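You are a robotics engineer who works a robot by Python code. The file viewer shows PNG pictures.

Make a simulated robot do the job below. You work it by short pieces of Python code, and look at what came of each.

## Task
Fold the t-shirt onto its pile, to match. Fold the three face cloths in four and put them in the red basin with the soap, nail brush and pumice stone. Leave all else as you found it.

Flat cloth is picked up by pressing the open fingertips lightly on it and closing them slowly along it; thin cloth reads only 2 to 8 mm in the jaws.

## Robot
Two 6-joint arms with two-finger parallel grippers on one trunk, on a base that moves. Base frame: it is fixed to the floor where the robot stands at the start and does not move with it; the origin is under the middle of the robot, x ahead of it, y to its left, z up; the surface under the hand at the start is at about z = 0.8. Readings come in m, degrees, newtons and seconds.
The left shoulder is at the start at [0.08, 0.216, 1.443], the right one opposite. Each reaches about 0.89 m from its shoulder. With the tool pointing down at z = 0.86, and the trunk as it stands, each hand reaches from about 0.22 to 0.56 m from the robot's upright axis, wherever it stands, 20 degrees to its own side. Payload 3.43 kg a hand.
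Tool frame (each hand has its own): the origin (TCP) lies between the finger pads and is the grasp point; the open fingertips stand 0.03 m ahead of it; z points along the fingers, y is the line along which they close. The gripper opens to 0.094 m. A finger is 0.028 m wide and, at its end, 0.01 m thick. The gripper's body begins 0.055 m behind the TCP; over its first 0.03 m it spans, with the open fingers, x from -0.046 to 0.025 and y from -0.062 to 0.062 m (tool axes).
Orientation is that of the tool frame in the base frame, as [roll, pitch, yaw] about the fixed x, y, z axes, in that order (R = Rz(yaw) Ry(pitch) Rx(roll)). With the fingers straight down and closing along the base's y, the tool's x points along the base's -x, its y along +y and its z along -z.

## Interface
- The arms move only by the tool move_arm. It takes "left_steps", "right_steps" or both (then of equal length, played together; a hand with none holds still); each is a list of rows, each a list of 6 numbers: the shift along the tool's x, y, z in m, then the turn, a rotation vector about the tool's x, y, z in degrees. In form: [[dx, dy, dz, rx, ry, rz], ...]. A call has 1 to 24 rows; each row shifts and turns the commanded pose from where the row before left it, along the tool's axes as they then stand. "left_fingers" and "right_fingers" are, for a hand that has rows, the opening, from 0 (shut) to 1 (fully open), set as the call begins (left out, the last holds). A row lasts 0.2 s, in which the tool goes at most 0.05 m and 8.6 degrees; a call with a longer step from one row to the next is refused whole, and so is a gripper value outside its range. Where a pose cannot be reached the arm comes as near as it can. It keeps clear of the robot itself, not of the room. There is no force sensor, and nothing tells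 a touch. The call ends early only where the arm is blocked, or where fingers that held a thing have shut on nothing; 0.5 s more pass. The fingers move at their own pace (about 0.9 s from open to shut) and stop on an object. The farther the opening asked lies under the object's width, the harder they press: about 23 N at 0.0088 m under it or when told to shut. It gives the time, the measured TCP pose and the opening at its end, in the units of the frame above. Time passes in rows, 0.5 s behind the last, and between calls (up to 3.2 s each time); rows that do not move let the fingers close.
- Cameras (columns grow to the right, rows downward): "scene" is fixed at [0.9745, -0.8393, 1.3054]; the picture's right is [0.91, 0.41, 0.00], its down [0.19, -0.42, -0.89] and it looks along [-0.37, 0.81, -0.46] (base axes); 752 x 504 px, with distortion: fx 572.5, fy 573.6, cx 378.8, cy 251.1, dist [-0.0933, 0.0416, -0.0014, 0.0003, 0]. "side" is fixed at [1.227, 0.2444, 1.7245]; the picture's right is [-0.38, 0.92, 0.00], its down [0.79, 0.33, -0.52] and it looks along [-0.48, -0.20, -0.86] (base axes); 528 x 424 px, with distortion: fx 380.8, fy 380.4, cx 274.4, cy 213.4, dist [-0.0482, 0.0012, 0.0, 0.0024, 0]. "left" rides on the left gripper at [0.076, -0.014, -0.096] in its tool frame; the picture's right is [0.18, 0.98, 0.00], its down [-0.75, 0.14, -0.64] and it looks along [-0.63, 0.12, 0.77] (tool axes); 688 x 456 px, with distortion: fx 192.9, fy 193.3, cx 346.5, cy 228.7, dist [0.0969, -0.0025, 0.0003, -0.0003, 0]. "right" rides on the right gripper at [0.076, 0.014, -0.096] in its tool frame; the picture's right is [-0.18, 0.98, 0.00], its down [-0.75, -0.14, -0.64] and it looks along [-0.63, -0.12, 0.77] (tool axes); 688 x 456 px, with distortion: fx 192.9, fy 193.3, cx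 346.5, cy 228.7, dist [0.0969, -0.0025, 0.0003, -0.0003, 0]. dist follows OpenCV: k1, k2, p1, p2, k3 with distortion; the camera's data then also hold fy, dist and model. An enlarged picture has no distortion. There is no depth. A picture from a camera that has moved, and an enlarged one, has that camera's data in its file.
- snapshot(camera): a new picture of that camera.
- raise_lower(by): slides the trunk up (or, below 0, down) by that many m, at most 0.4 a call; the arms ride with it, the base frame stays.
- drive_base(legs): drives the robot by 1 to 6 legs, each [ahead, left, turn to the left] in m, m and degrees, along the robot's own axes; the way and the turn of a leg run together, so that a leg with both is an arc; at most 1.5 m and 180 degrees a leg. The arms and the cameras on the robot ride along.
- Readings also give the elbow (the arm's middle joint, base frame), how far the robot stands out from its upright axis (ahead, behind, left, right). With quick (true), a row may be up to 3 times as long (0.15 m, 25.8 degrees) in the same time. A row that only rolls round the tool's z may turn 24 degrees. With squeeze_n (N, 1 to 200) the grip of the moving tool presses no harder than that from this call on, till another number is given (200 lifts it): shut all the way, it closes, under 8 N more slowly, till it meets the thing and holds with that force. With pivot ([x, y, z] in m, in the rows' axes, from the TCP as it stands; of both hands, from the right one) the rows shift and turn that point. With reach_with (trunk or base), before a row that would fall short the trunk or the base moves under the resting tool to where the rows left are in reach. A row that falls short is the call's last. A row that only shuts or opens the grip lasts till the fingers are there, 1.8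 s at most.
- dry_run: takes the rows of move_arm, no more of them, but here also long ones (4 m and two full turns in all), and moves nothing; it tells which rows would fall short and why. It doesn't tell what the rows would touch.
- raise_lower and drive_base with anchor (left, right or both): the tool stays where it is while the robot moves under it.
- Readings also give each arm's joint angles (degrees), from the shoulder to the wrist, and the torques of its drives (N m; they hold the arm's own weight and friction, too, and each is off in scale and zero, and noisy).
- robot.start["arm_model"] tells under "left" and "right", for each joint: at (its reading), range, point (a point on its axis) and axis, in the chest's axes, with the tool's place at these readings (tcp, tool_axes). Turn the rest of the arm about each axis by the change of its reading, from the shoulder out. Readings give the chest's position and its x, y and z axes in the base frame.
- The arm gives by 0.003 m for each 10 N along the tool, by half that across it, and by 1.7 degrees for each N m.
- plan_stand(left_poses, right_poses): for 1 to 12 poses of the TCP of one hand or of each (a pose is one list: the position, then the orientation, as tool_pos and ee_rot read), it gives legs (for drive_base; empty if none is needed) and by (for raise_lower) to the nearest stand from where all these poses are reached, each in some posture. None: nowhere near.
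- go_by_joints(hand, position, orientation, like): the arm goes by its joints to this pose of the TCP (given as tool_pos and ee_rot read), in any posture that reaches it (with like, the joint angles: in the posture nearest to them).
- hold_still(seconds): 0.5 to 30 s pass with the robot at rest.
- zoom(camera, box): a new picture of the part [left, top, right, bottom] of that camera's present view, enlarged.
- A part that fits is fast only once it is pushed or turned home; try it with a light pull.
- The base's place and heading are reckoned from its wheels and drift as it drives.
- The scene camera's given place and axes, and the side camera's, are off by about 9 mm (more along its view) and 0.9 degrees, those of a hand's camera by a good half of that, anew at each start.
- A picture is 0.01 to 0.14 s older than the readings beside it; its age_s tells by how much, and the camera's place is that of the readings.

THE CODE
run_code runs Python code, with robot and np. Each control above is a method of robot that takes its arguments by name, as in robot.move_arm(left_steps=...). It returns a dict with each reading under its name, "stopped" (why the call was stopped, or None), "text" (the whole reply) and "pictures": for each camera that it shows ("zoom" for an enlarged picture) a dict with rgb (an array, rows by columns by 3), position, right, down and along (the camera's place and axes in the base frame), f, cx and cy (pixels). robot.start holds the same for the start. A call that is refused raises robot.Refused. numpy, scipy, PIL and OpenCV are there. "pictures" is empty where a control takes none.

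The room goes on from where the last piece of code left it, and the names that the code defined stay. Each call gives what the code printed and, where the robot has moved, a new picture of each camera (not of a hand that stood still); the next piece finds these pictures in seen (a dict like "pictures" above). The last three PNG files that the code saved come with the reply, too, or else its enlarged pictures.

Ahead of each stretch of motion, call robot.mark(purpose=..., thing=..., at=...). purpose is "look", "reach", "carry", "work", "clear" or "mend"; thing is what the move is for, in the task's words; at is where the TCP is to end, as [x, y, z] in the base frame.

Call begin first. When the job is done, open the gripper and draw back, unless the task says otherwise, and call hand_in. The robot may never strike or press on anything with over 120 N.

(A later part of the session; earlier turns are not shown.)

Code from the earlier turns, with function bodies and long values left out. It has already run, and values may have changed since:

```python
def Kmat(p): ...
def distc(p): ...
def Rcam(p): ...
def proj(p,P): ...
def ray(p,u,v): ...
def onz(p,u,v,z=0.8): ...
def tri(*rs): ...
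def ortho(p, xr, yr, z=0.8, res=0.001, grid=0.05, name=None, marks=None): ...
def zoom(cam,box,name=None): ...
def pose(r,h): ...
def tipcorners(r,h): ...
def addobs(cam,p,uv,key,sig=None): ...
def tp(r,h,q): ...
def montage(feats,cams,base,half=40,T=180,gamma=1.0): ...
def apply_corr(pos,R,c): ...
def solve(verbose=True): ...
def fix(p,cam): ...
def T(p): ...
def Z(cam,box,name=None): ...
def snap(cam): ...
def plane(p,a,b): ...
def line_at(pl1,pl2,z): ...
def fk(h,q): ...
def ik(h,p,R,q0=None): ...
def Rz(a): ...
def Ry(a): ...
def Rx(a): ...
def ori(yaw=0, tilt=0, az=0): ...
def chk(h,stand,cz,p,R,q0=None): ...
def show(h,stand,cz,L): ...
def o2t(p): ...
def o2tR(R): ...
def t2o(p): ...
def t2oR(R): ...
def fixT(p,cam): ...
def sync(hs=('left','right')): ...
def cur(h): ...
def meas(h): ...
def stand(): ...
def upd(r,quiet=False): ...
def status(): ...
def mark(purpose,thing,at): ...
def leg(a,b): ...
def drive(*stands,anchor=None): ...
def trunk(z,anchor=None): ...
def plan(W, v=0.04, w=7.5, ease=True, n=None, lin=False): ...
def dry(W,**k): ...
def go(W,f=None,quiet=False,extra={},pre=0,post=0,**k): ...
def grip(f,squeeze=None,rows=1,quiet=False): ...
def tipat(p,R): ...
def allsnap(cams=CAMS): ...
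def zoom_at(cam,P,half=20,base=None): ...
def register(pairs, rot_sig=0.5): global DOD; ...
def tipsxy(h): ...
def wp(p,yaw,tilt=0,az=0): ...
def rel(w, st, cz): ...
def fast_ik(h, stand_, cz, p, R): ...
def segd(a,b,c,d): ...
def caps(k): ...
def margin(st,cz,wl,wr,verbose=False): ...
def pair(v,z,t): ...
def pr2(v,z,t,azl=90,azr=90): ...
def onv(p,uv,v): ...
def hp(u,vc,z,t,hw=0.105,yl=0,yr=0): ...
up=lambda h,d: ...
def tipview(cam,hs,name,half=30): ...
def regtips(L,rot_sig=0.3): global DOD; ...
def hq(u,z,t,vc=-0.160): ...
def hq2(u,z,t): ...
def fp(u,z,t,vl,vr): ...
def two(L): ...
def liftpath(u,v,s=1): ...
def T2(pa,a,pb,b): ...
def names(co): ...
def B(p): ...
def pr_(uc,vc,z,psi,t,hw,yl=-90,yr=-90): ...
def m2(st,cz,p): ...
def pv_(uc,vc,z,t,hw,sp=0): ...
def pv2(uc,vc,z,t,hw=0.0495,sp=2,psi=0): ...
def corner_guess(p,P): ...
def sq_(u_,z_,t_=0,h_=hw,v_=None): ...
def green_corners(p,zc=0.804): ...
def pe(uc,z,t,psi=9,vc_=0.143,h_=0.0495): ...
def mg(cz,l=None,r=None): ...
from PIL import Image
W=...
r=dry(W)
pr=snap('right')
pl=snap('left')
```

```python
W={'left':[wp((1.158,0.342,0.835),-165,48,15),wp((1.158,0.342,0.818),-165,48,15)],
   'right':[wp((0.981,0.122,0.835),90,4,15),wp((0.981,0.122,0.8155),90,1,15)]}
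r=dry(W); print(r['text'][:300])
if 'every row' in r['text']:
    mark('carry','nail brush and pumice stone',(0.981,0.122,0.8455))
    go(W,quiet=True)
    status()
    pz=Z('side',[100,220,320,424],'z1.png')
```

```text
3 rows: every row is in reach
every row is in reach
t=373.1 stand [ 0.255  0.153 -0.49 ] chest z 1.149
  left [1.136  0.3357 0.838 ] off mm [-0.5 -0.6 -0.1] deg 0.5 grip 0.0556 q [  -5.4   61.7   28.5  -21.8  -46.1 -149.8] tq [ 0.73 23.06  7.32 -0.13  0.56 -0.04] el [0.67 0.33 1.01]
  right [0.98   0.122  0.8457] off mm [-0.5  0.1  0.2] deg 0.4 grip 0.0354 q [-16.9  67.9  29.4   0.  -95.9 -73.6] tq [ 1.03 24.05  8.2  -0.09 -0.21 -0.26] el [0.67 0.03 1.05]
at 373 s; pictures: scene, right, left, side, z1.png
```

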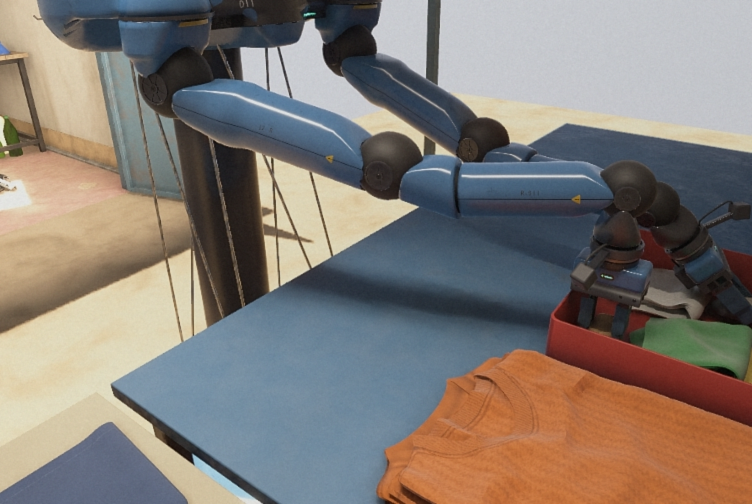

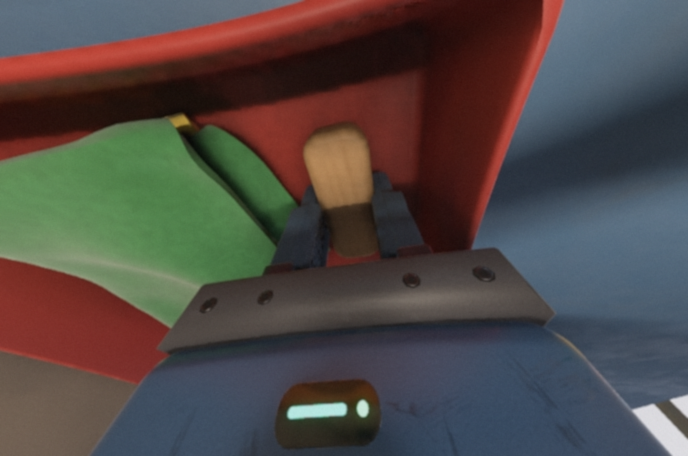

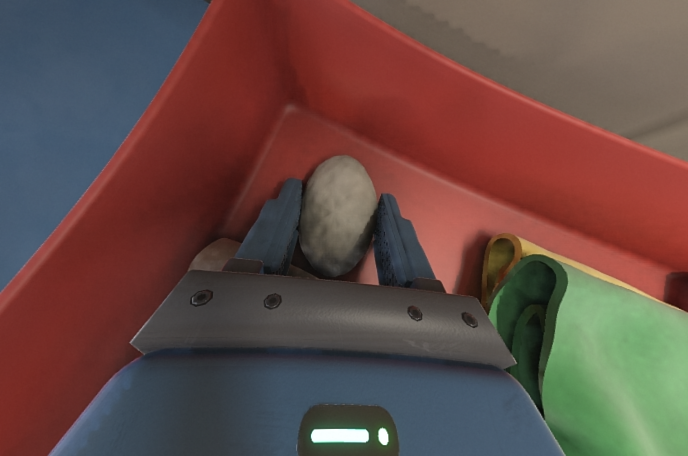

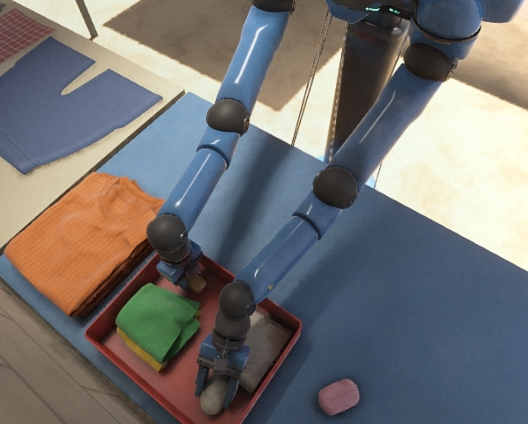

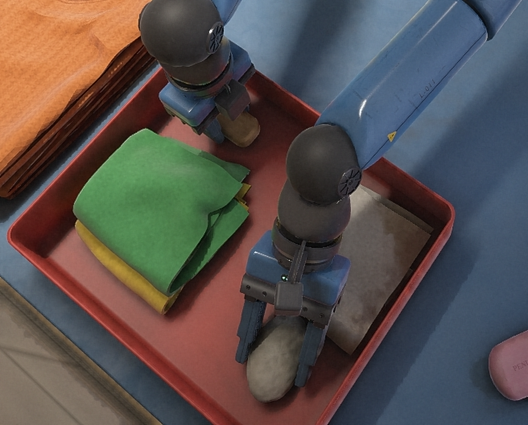

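```python
W={'left':[wp((1.155,0.342,0.85),-165,48,15),wp((1.14,0.35,0.905),-160,46,15),wp((1.09,0.44,0.935),-110,38,12),wp((1.02,0.53,0.915),-60,28,-12),wp((0.992,0.566,0.868),-31,20,-31)],
   'right':[wp((0.981,0.122,0.845),90,3,15),wp((0.979,0.120,0.89),90,15,15),wp((0.975,0.11,0.92),90,22,15),wp((0.97,0.10,0.93),90,24,15),wp((0.97,0.10,0.93),90,24,15)]}
r=dry(W); print(r['text'][:400])
print(mg(1.149,l=wp((0.999,0.562,0.808),-31,12,-31)),mg(1.149,l=wp((0.999,0.562,0.808),-31,20,-31)))
if 'every row' in r['text']:
    mark('clear','nail brush and pumice stone',(0.981,0.122,0.8455))
    grip({'left':0.069,'right':0.046},squeeze=200)
    mark('reach','soap',(0.983,0.571,0.896))
    go(W,quiet=True)
    status()
    pz=Z('side',[100,220,400,424],'z1.png')
```

```text
23 rows: every row is in reach
every row is in reach
0.062 0.085
t=373.8 stand [ 0.255  0.153 -0.49 ] chest z 1.149
  left [1.1361 0.3364 0.8366] off mm [-0.4  0.2 -1.5] deg 0.5 grip 0.0686 q [  -5.3   61.6   28.7  -21.8  -46.2 -149.8] tq [ 0.41 24.74  6.98 -0.36  0.85 -0.01] el [0.67 0.33 1.01]
  right [0.9808 0.122  0.8452] off mm [ 0.3  0.1 -0.3] deg 0.5 grip 0.0463 q [-16.7  68.3  28.5   0.4 -95.7 -73.7] tq [ 0.49 24.2   7.95 -0.09 -0.02 -0.26] el [0.67 0.03 1.05]
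t=378.9 stand [ 0.255  0.153 -0.49 ] chest z 1.149
  left [0.9815 0.5705 0.8948] off mm [-1.7 -0.7 -1.4] deg 0.4 grip 0.0686 q [  23.2   58.2   56.3   16.4 -101.8  -48. ] tq [ 0.45 23.61  5.84  0.21  0.38 -0.04] el [0.64 0.49 0.99]
  right [0.9579 0.0967 0.9566] off mm [-0.3 -0.1 -0.8] deg 0.5 grip 0.0463 q [ -15.1   51.6   81.7    0.5 -109.7  -75. ] tq [ 0.55 21.41  7.3  -0.07  0.46 -0.26] el [0.63 0.01 0.95]
at 379 s; pictures: scene, right, left, side, z1.png
```

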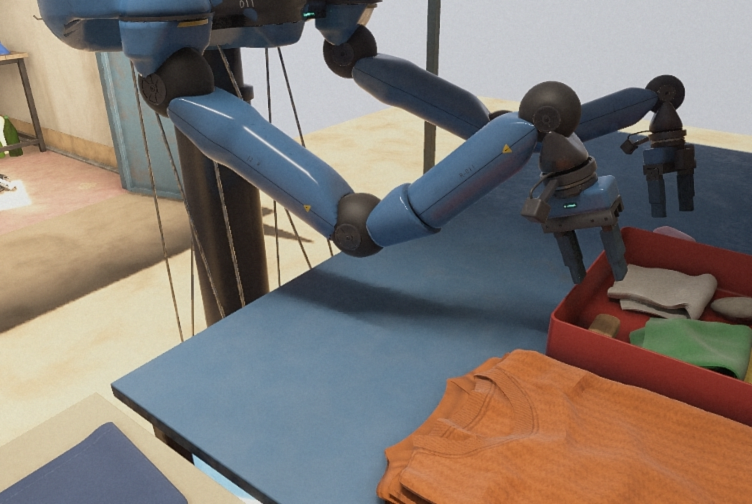

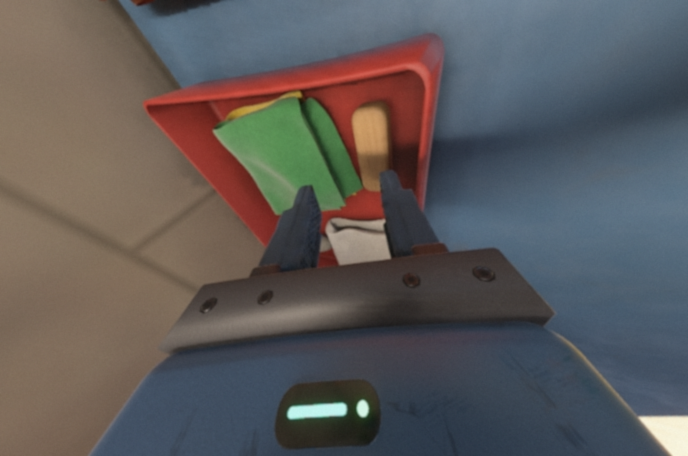

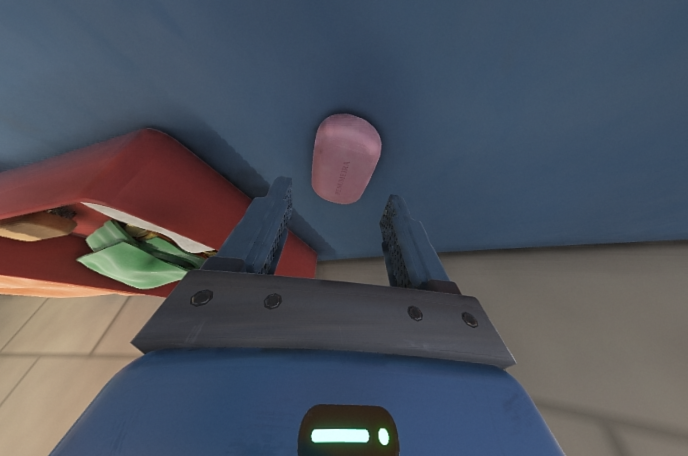

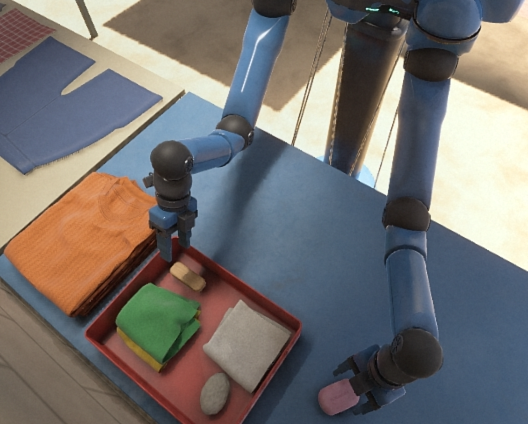

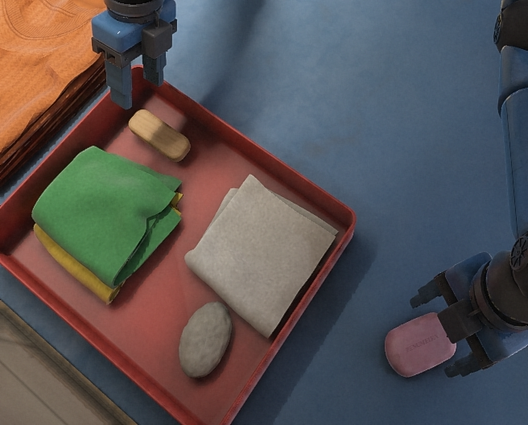

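```python
pl=snap('left')
ortho(pl,(0.92,1.08),(0.48,0.64),z=0.816,name='o1.png',res=0.0003,grid=0.02,marks=tipsxy('left'))
pz=Z('side',[290,360,380,424],None)
ortho(pz,(0.92,1.08),(0.48,0.64),z=0.816,name='o2.png',res=0.0003,grid=0.02)
pz=Z('left',[290,90,410,220],'z1.png')
```

```text
at 379 s; pictures: o1.png, o2.png, z1.png
```

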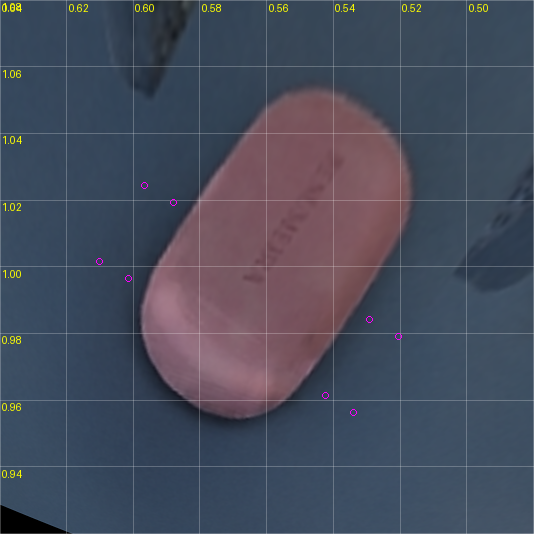

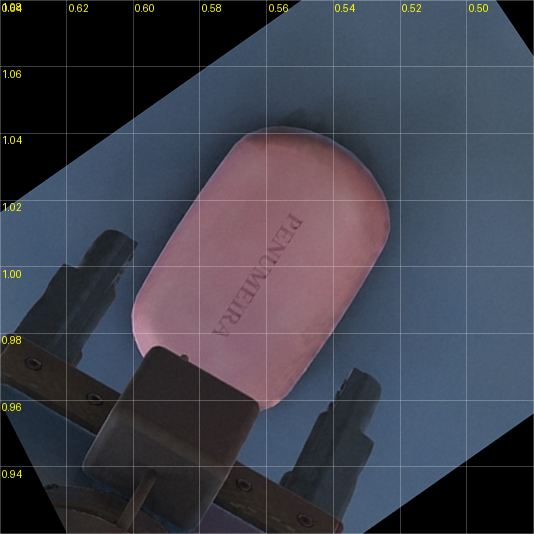

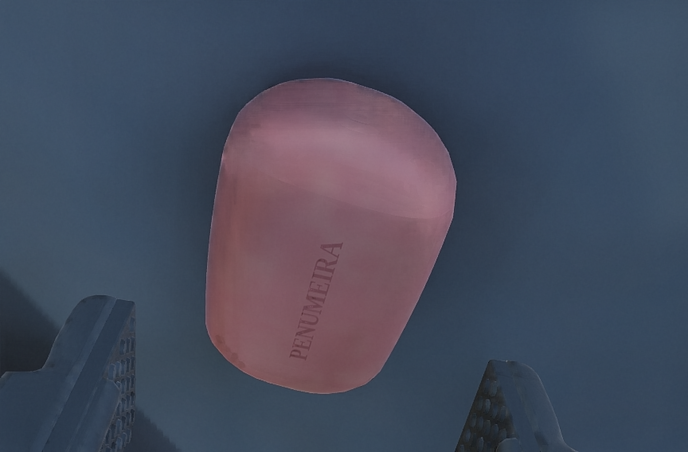

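```python
W={'left':[wp((0.999,0.561,0.835),-33,16,-33),wp((1.002,0.5592,0.8085),-33,15,-33)]}
mark('reach','soap',(0.9955,0.5634,0.8375))
go(W,f={'left':0.078},quiet=True)
status()
grip({'left':0.0},squeeze=16)
```

```text
t=380.1 stand [ 0.255  0.153 -0.49 ] chest z 1.149
  left [0.9936 0.5629 0.8359] off mm [-1.9 -0.5 -1.6] deg 0.5 grip 0.0776 q [ 21.1  60.8  41.2  12.5 -92.9 -51.8] tq [ 0.47 23.94  6.31  0.22  0.25  0.01] el [0.65 0.48 1.  ]
  right [0.9581 0.0968 0.957 ] off mm [-0.1 -0.1 -0.4] deg 0.5 grip 0.0463 q [ -15.1   51.7   81.7    0.5 -109.7  -75. ] tq [ 0.89 21.19  7.47 -0.07  0.41 -0.28] el [0.63 0.01 0.95]
t=381.4 stand [ 0.255  0.153 -0.49 ] chest z 1.149
  left [0.9944 0.5624 0.8355] off mm [-1.1 -1.  -2. ] deg 0.4 grip 0.0551 q [ 20.9  61.   40.7  12.  -92.8 -51.6] tq [ 0.58 24.29  7.04  0.3   0.14 -0.01] el [0.65 0.48 1.01]
  right [0.9585 0.0967 0.9568] off mm [ 0.3 -0.1 -0.6] deg 0.5 grip 0.0463 q [ -15.1   51.7   81.7    0.5 -109.7  -75. ] tq [ 0.75 21.28  7.32 -0.07  0.36 -0.24] el [0.63 0.01 0.95]
at 381 s; pictures: scene, left, side
```

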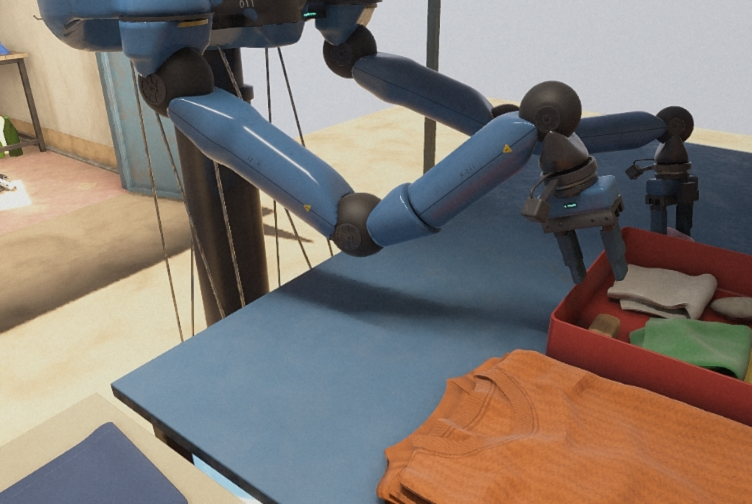

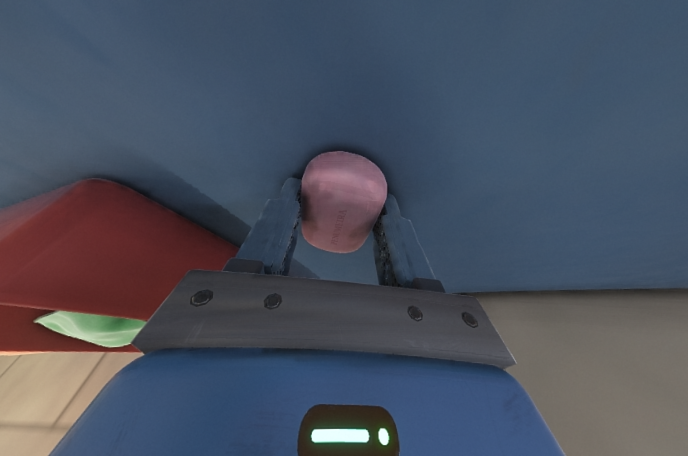

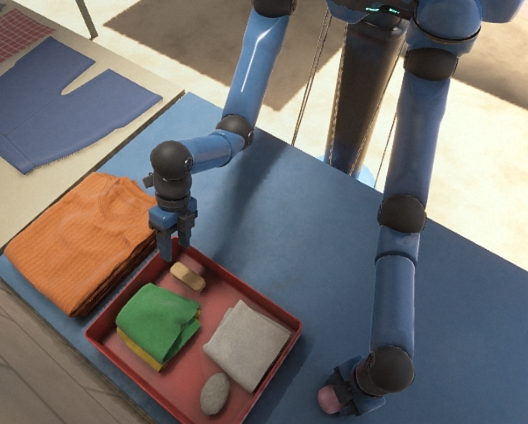

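```python
W={'left':[wp((1.003,0.556,0.87),-33,20,-25),wp((1.008,0.50,0.915),-30,24,-10),wp((1.012,0.38,0.915),-24,24,-12),wp((1.013,0.333,0.875),-20,18,-20),wp((1.013,0.33,0.845),-20,15,-20),wp((1.013,0.33,0.829),-20,15,-20)]}
r=dry(W); print(r['text'][:400])
if 'every row' in r['text']:
    mark('carry','soap',(1.0057,0.3327,0.858))
    go(W,quiet=True)
    status()
    pz=Z('scene',[590,200,752,360],'z1.png')
```

```text
11 rows: every row is in reach
every row is in reach
t=383.9 stand [ 0.255  0.153 -0.49 ] chest z 1.149
  left [1.0053 0.3319 0.857 ] off mm [-0.5 -0.7 -1. ] deg 0.1 grip 0.0549 q [ -0.7  53.1  60.7   4.9 -99.5 -17.3] tq [ 0.58 21.79  6.31  0.14  0.17 -0.04] el [0.65 0.36 0.96]
  right [0.9584 0.0968 0.9568] off mm [ 0.2 -0.  -0.6] deg 0.5 grip 0.0463 q [ -15.1   51.7   81.7    0.5 -109.7  -75. ] tq [ 0.49 21.38  7.29 -0.04  0.34 -0.24] el [0.63 0.01 0.95]
at 384 s; pictures: scene, left, side, z1.png
```

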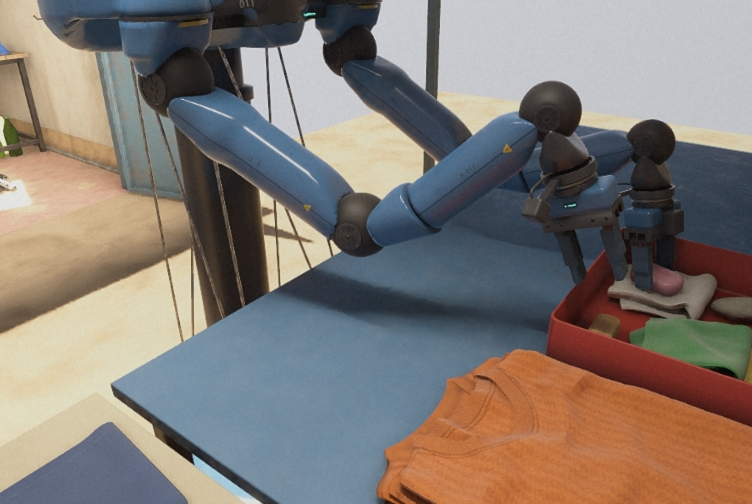

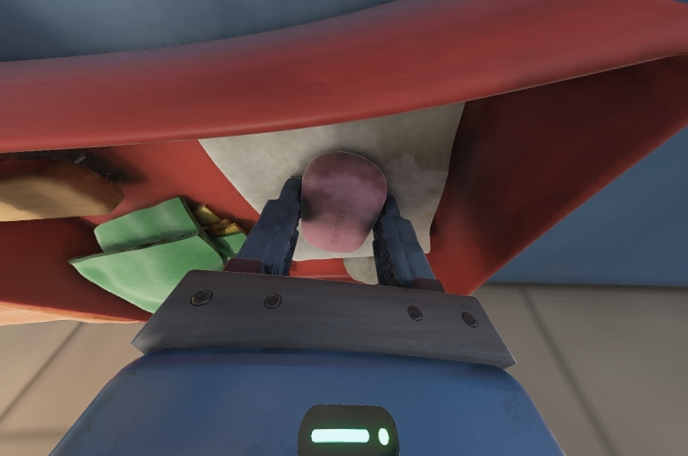

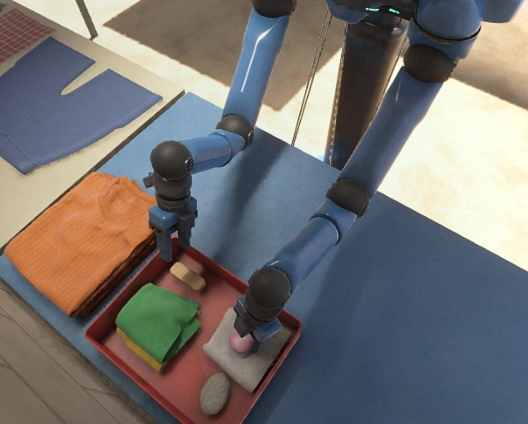

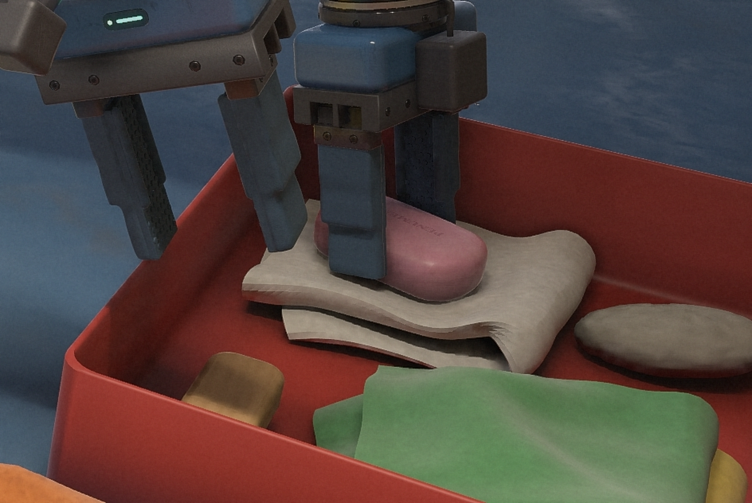

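```python
mark('carry','soap',(1.0057,0.3327,0.854))
go({'left':[wp((1.013,0.33,0.825),-20,15,-20)]},quiet=True)
mark('clear','soap',(1.0057,0.3327,1.10))
grip({'left':0.07},squeeze=200,quiet=True)
trunk(1.40)
pz=Z('scene',[540,200,752,420],'z1.png')
pz=Z('side',[70,220,320,424],'z2.png')
```

```text
t=389.0 stand [ 0.255  0.153 -0.49 ] chest z 1.400
  left [1.0061 0.3321 1.1028] off mm [0. 0. 0.] deg 0.0 grip 0.0699 q [ -0.7  52.9  60.3   4.8 -98.8 -16.9] tq [ 0.69 22.01  6.61  0.08  0.15  0.05] el [0.65 0.36 1.21]
  right [0.959  0.0964 1.2069] off mm [0. 0. 0.] deg 0.0 grip 0.0463 q [ -15.1   51.7   81.7    0.5 -109.6  -75. ] tq [ 0.31 21.49  7.2   0.01  0.29 -0.26] el [0.63 0.01 1.2 ]
at 389 s; pictures: scene, right, left, side, z1.png, z2.png
```

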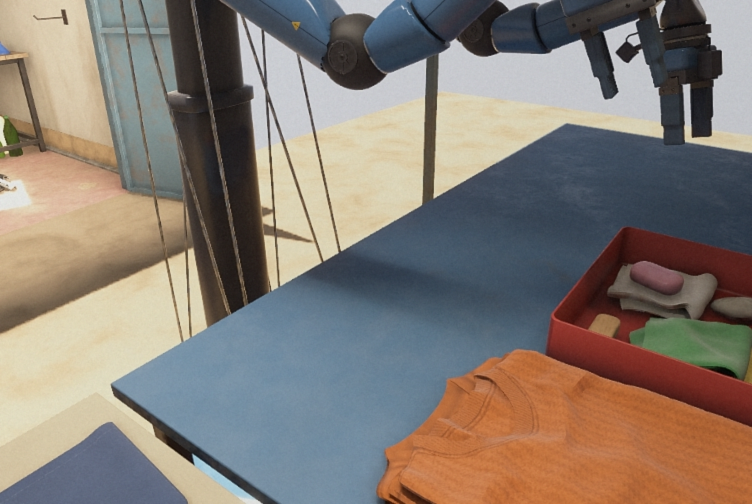

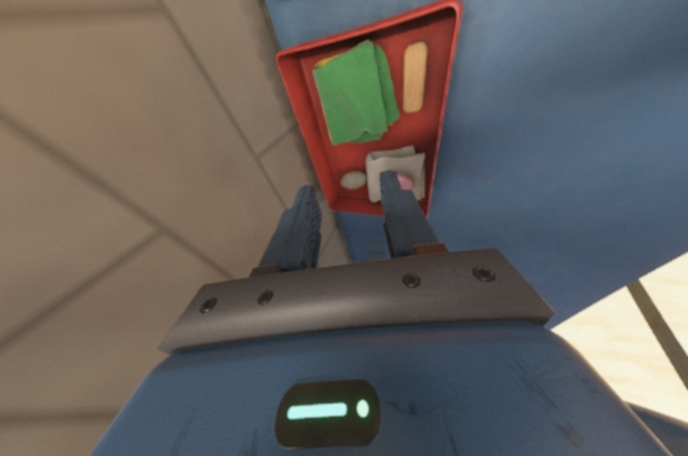

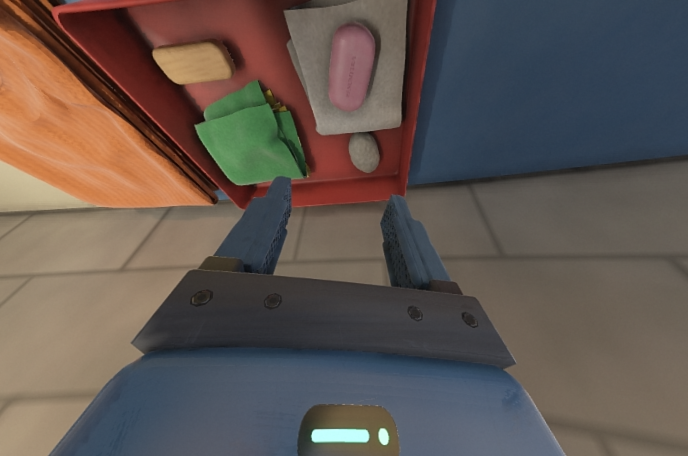

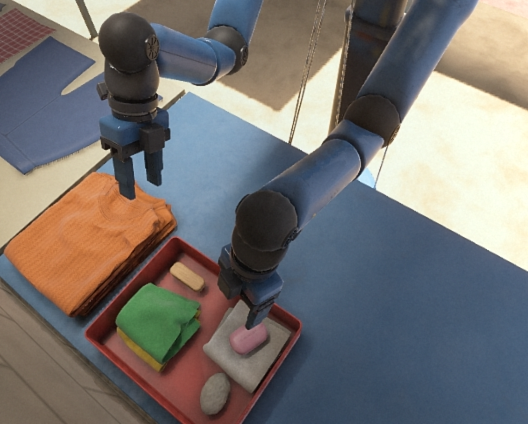

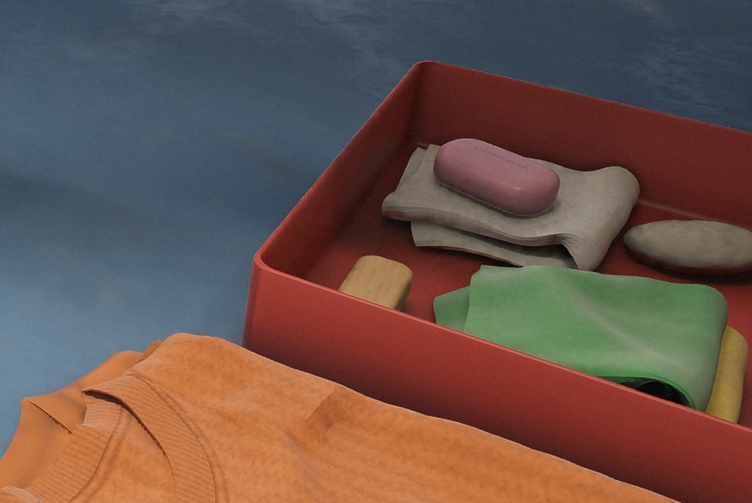

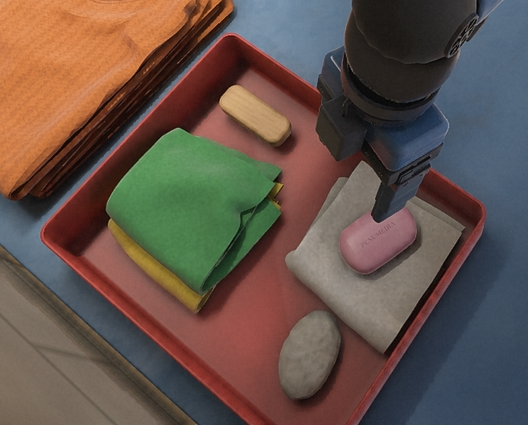

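```python
for tl,z in ((25,1.0),(30,1.02),(35,1.03),(40,1.05)):
    W={'left':[wp((0.76,0.37,z),-10,tl,0)],'right':[wp((0.76,-0.03,z),60,tl,5)]}
    r=dry(W); print(tl,z,r['text'][:160])
    if 'every row' in r['text']:
        mark('clear','red basin',(0.74,0.37,z+0.025))
        go(W,f={'left':0.094,'right':0.094})
        break
a=robot.start['pictures']['side']['rgb']; b=snap('side')['rgb']
Image.fromarray(np.hstack([a,b])).save('cmp_side.png')
a=robot.start['pictures']['scene']['rgb']; b=snap('scene')['rgb']
Image.fromarray(np.vstack([a,b])).save('cmp_scene.png')
pz=Z('side',[0,150,320,424],'z2.png')
```

```text
9 rows: every row is in reach
25 1.0 every row is in reach
t=391.3 stand [ 0.255  0.153 -0.49 ] chest z 1.400
  left [0.7462 0.3708 1.0283] off mm [-1.1  0.8  1.1] deg 0.2 grip 0.0939 q [   1.8    2.6  127.1    0.6 -104.4  -10.8] tq [ 0.62  9.35  5.67  0.05  0.39 -0.03] el [0.39 0.37 1.04]
  right [ 0.7479 -0.0329  1.0272] off mm [ 0.6 -1.8  0. ] deg 0.7 grip 0.0936 q [  -5.1    3.4  125.7    0.4 -103.6  -55.7] tq [ 0.22  9.36  7.41 -0.13  0.47 -0.24] el [ 0.39 -0.06  1.04]
at 391 s; pictures: scene, right, left, side, cmp_side.png, cmp_scene.png, z2.png
```

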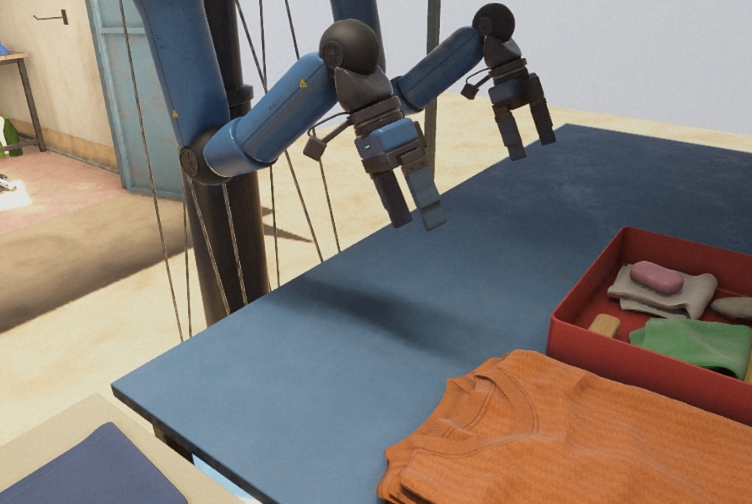

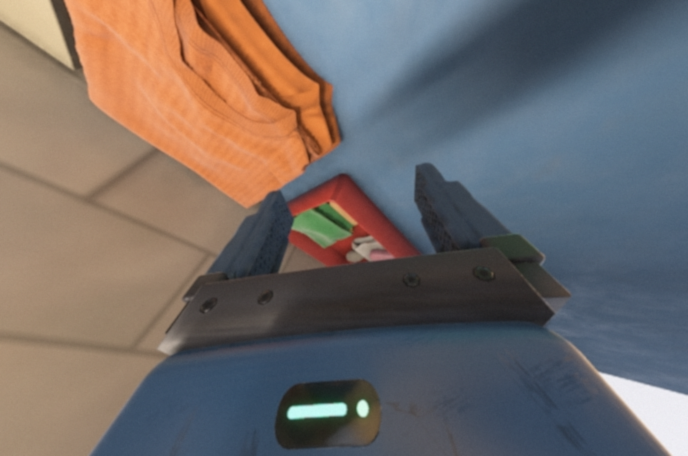

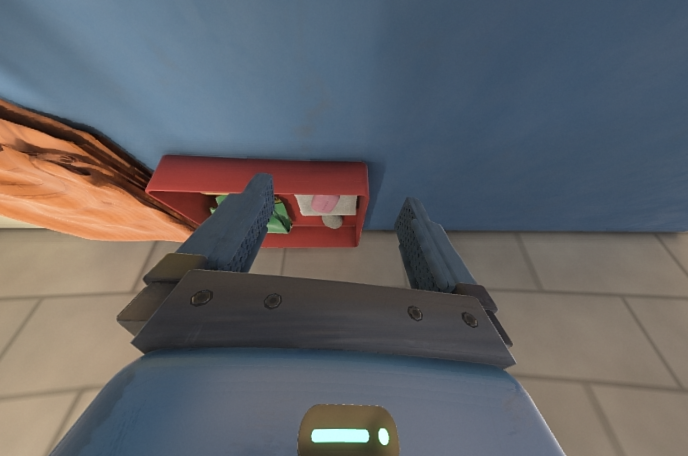

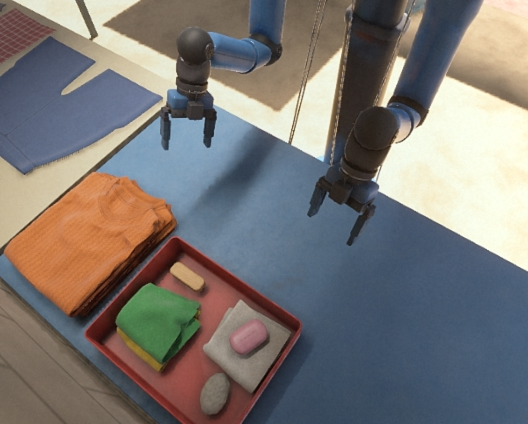

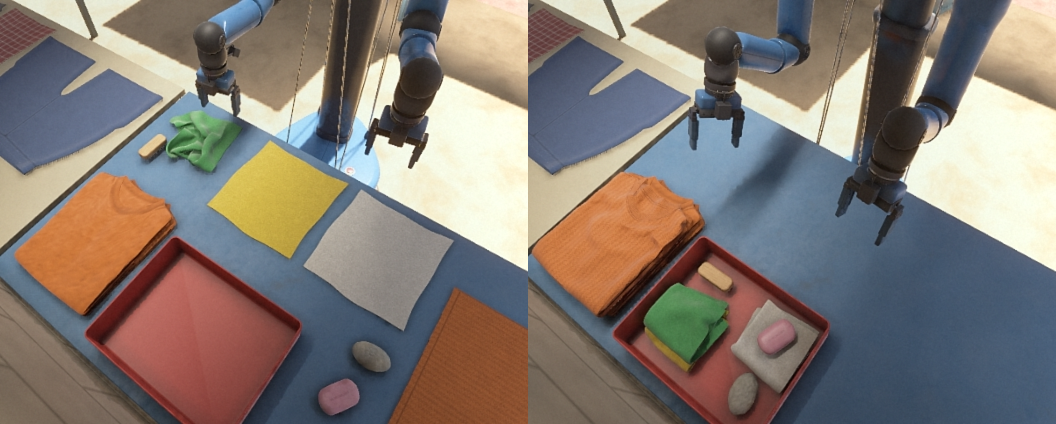

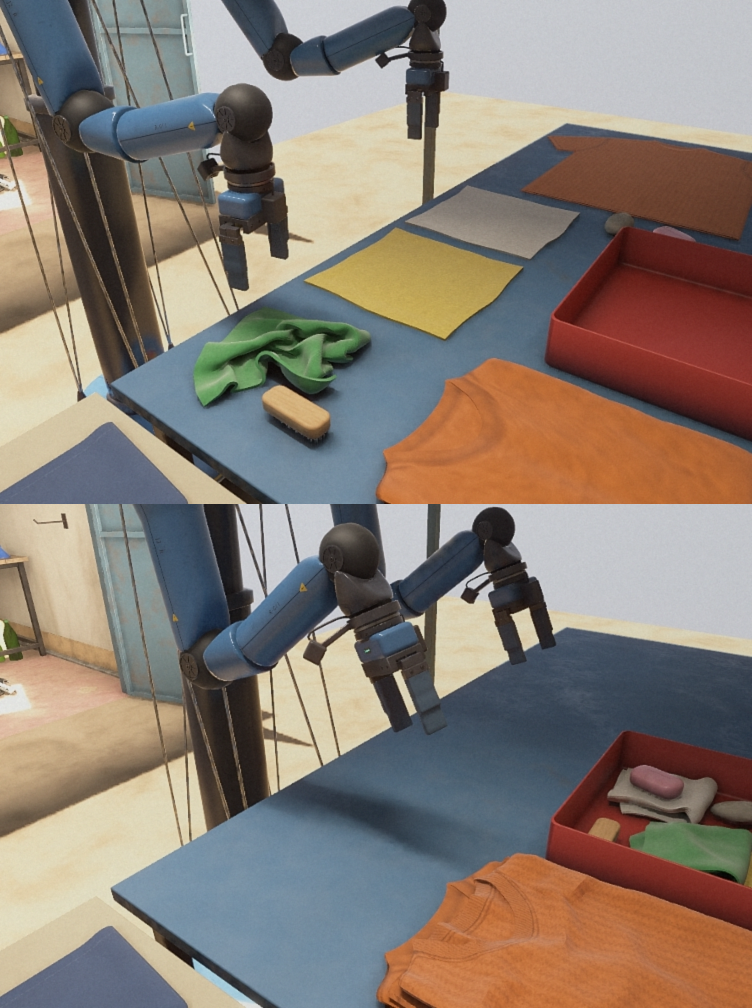

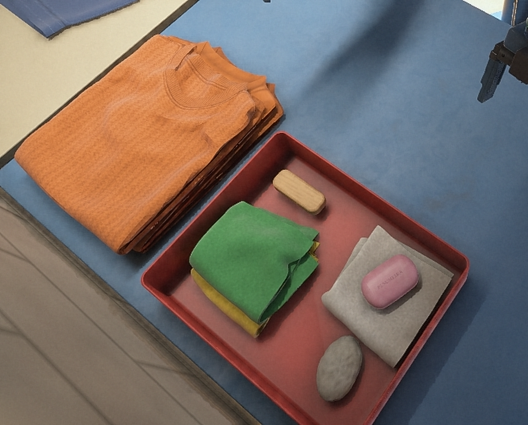

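Request:
hand_in()

```text
Handed in.
```

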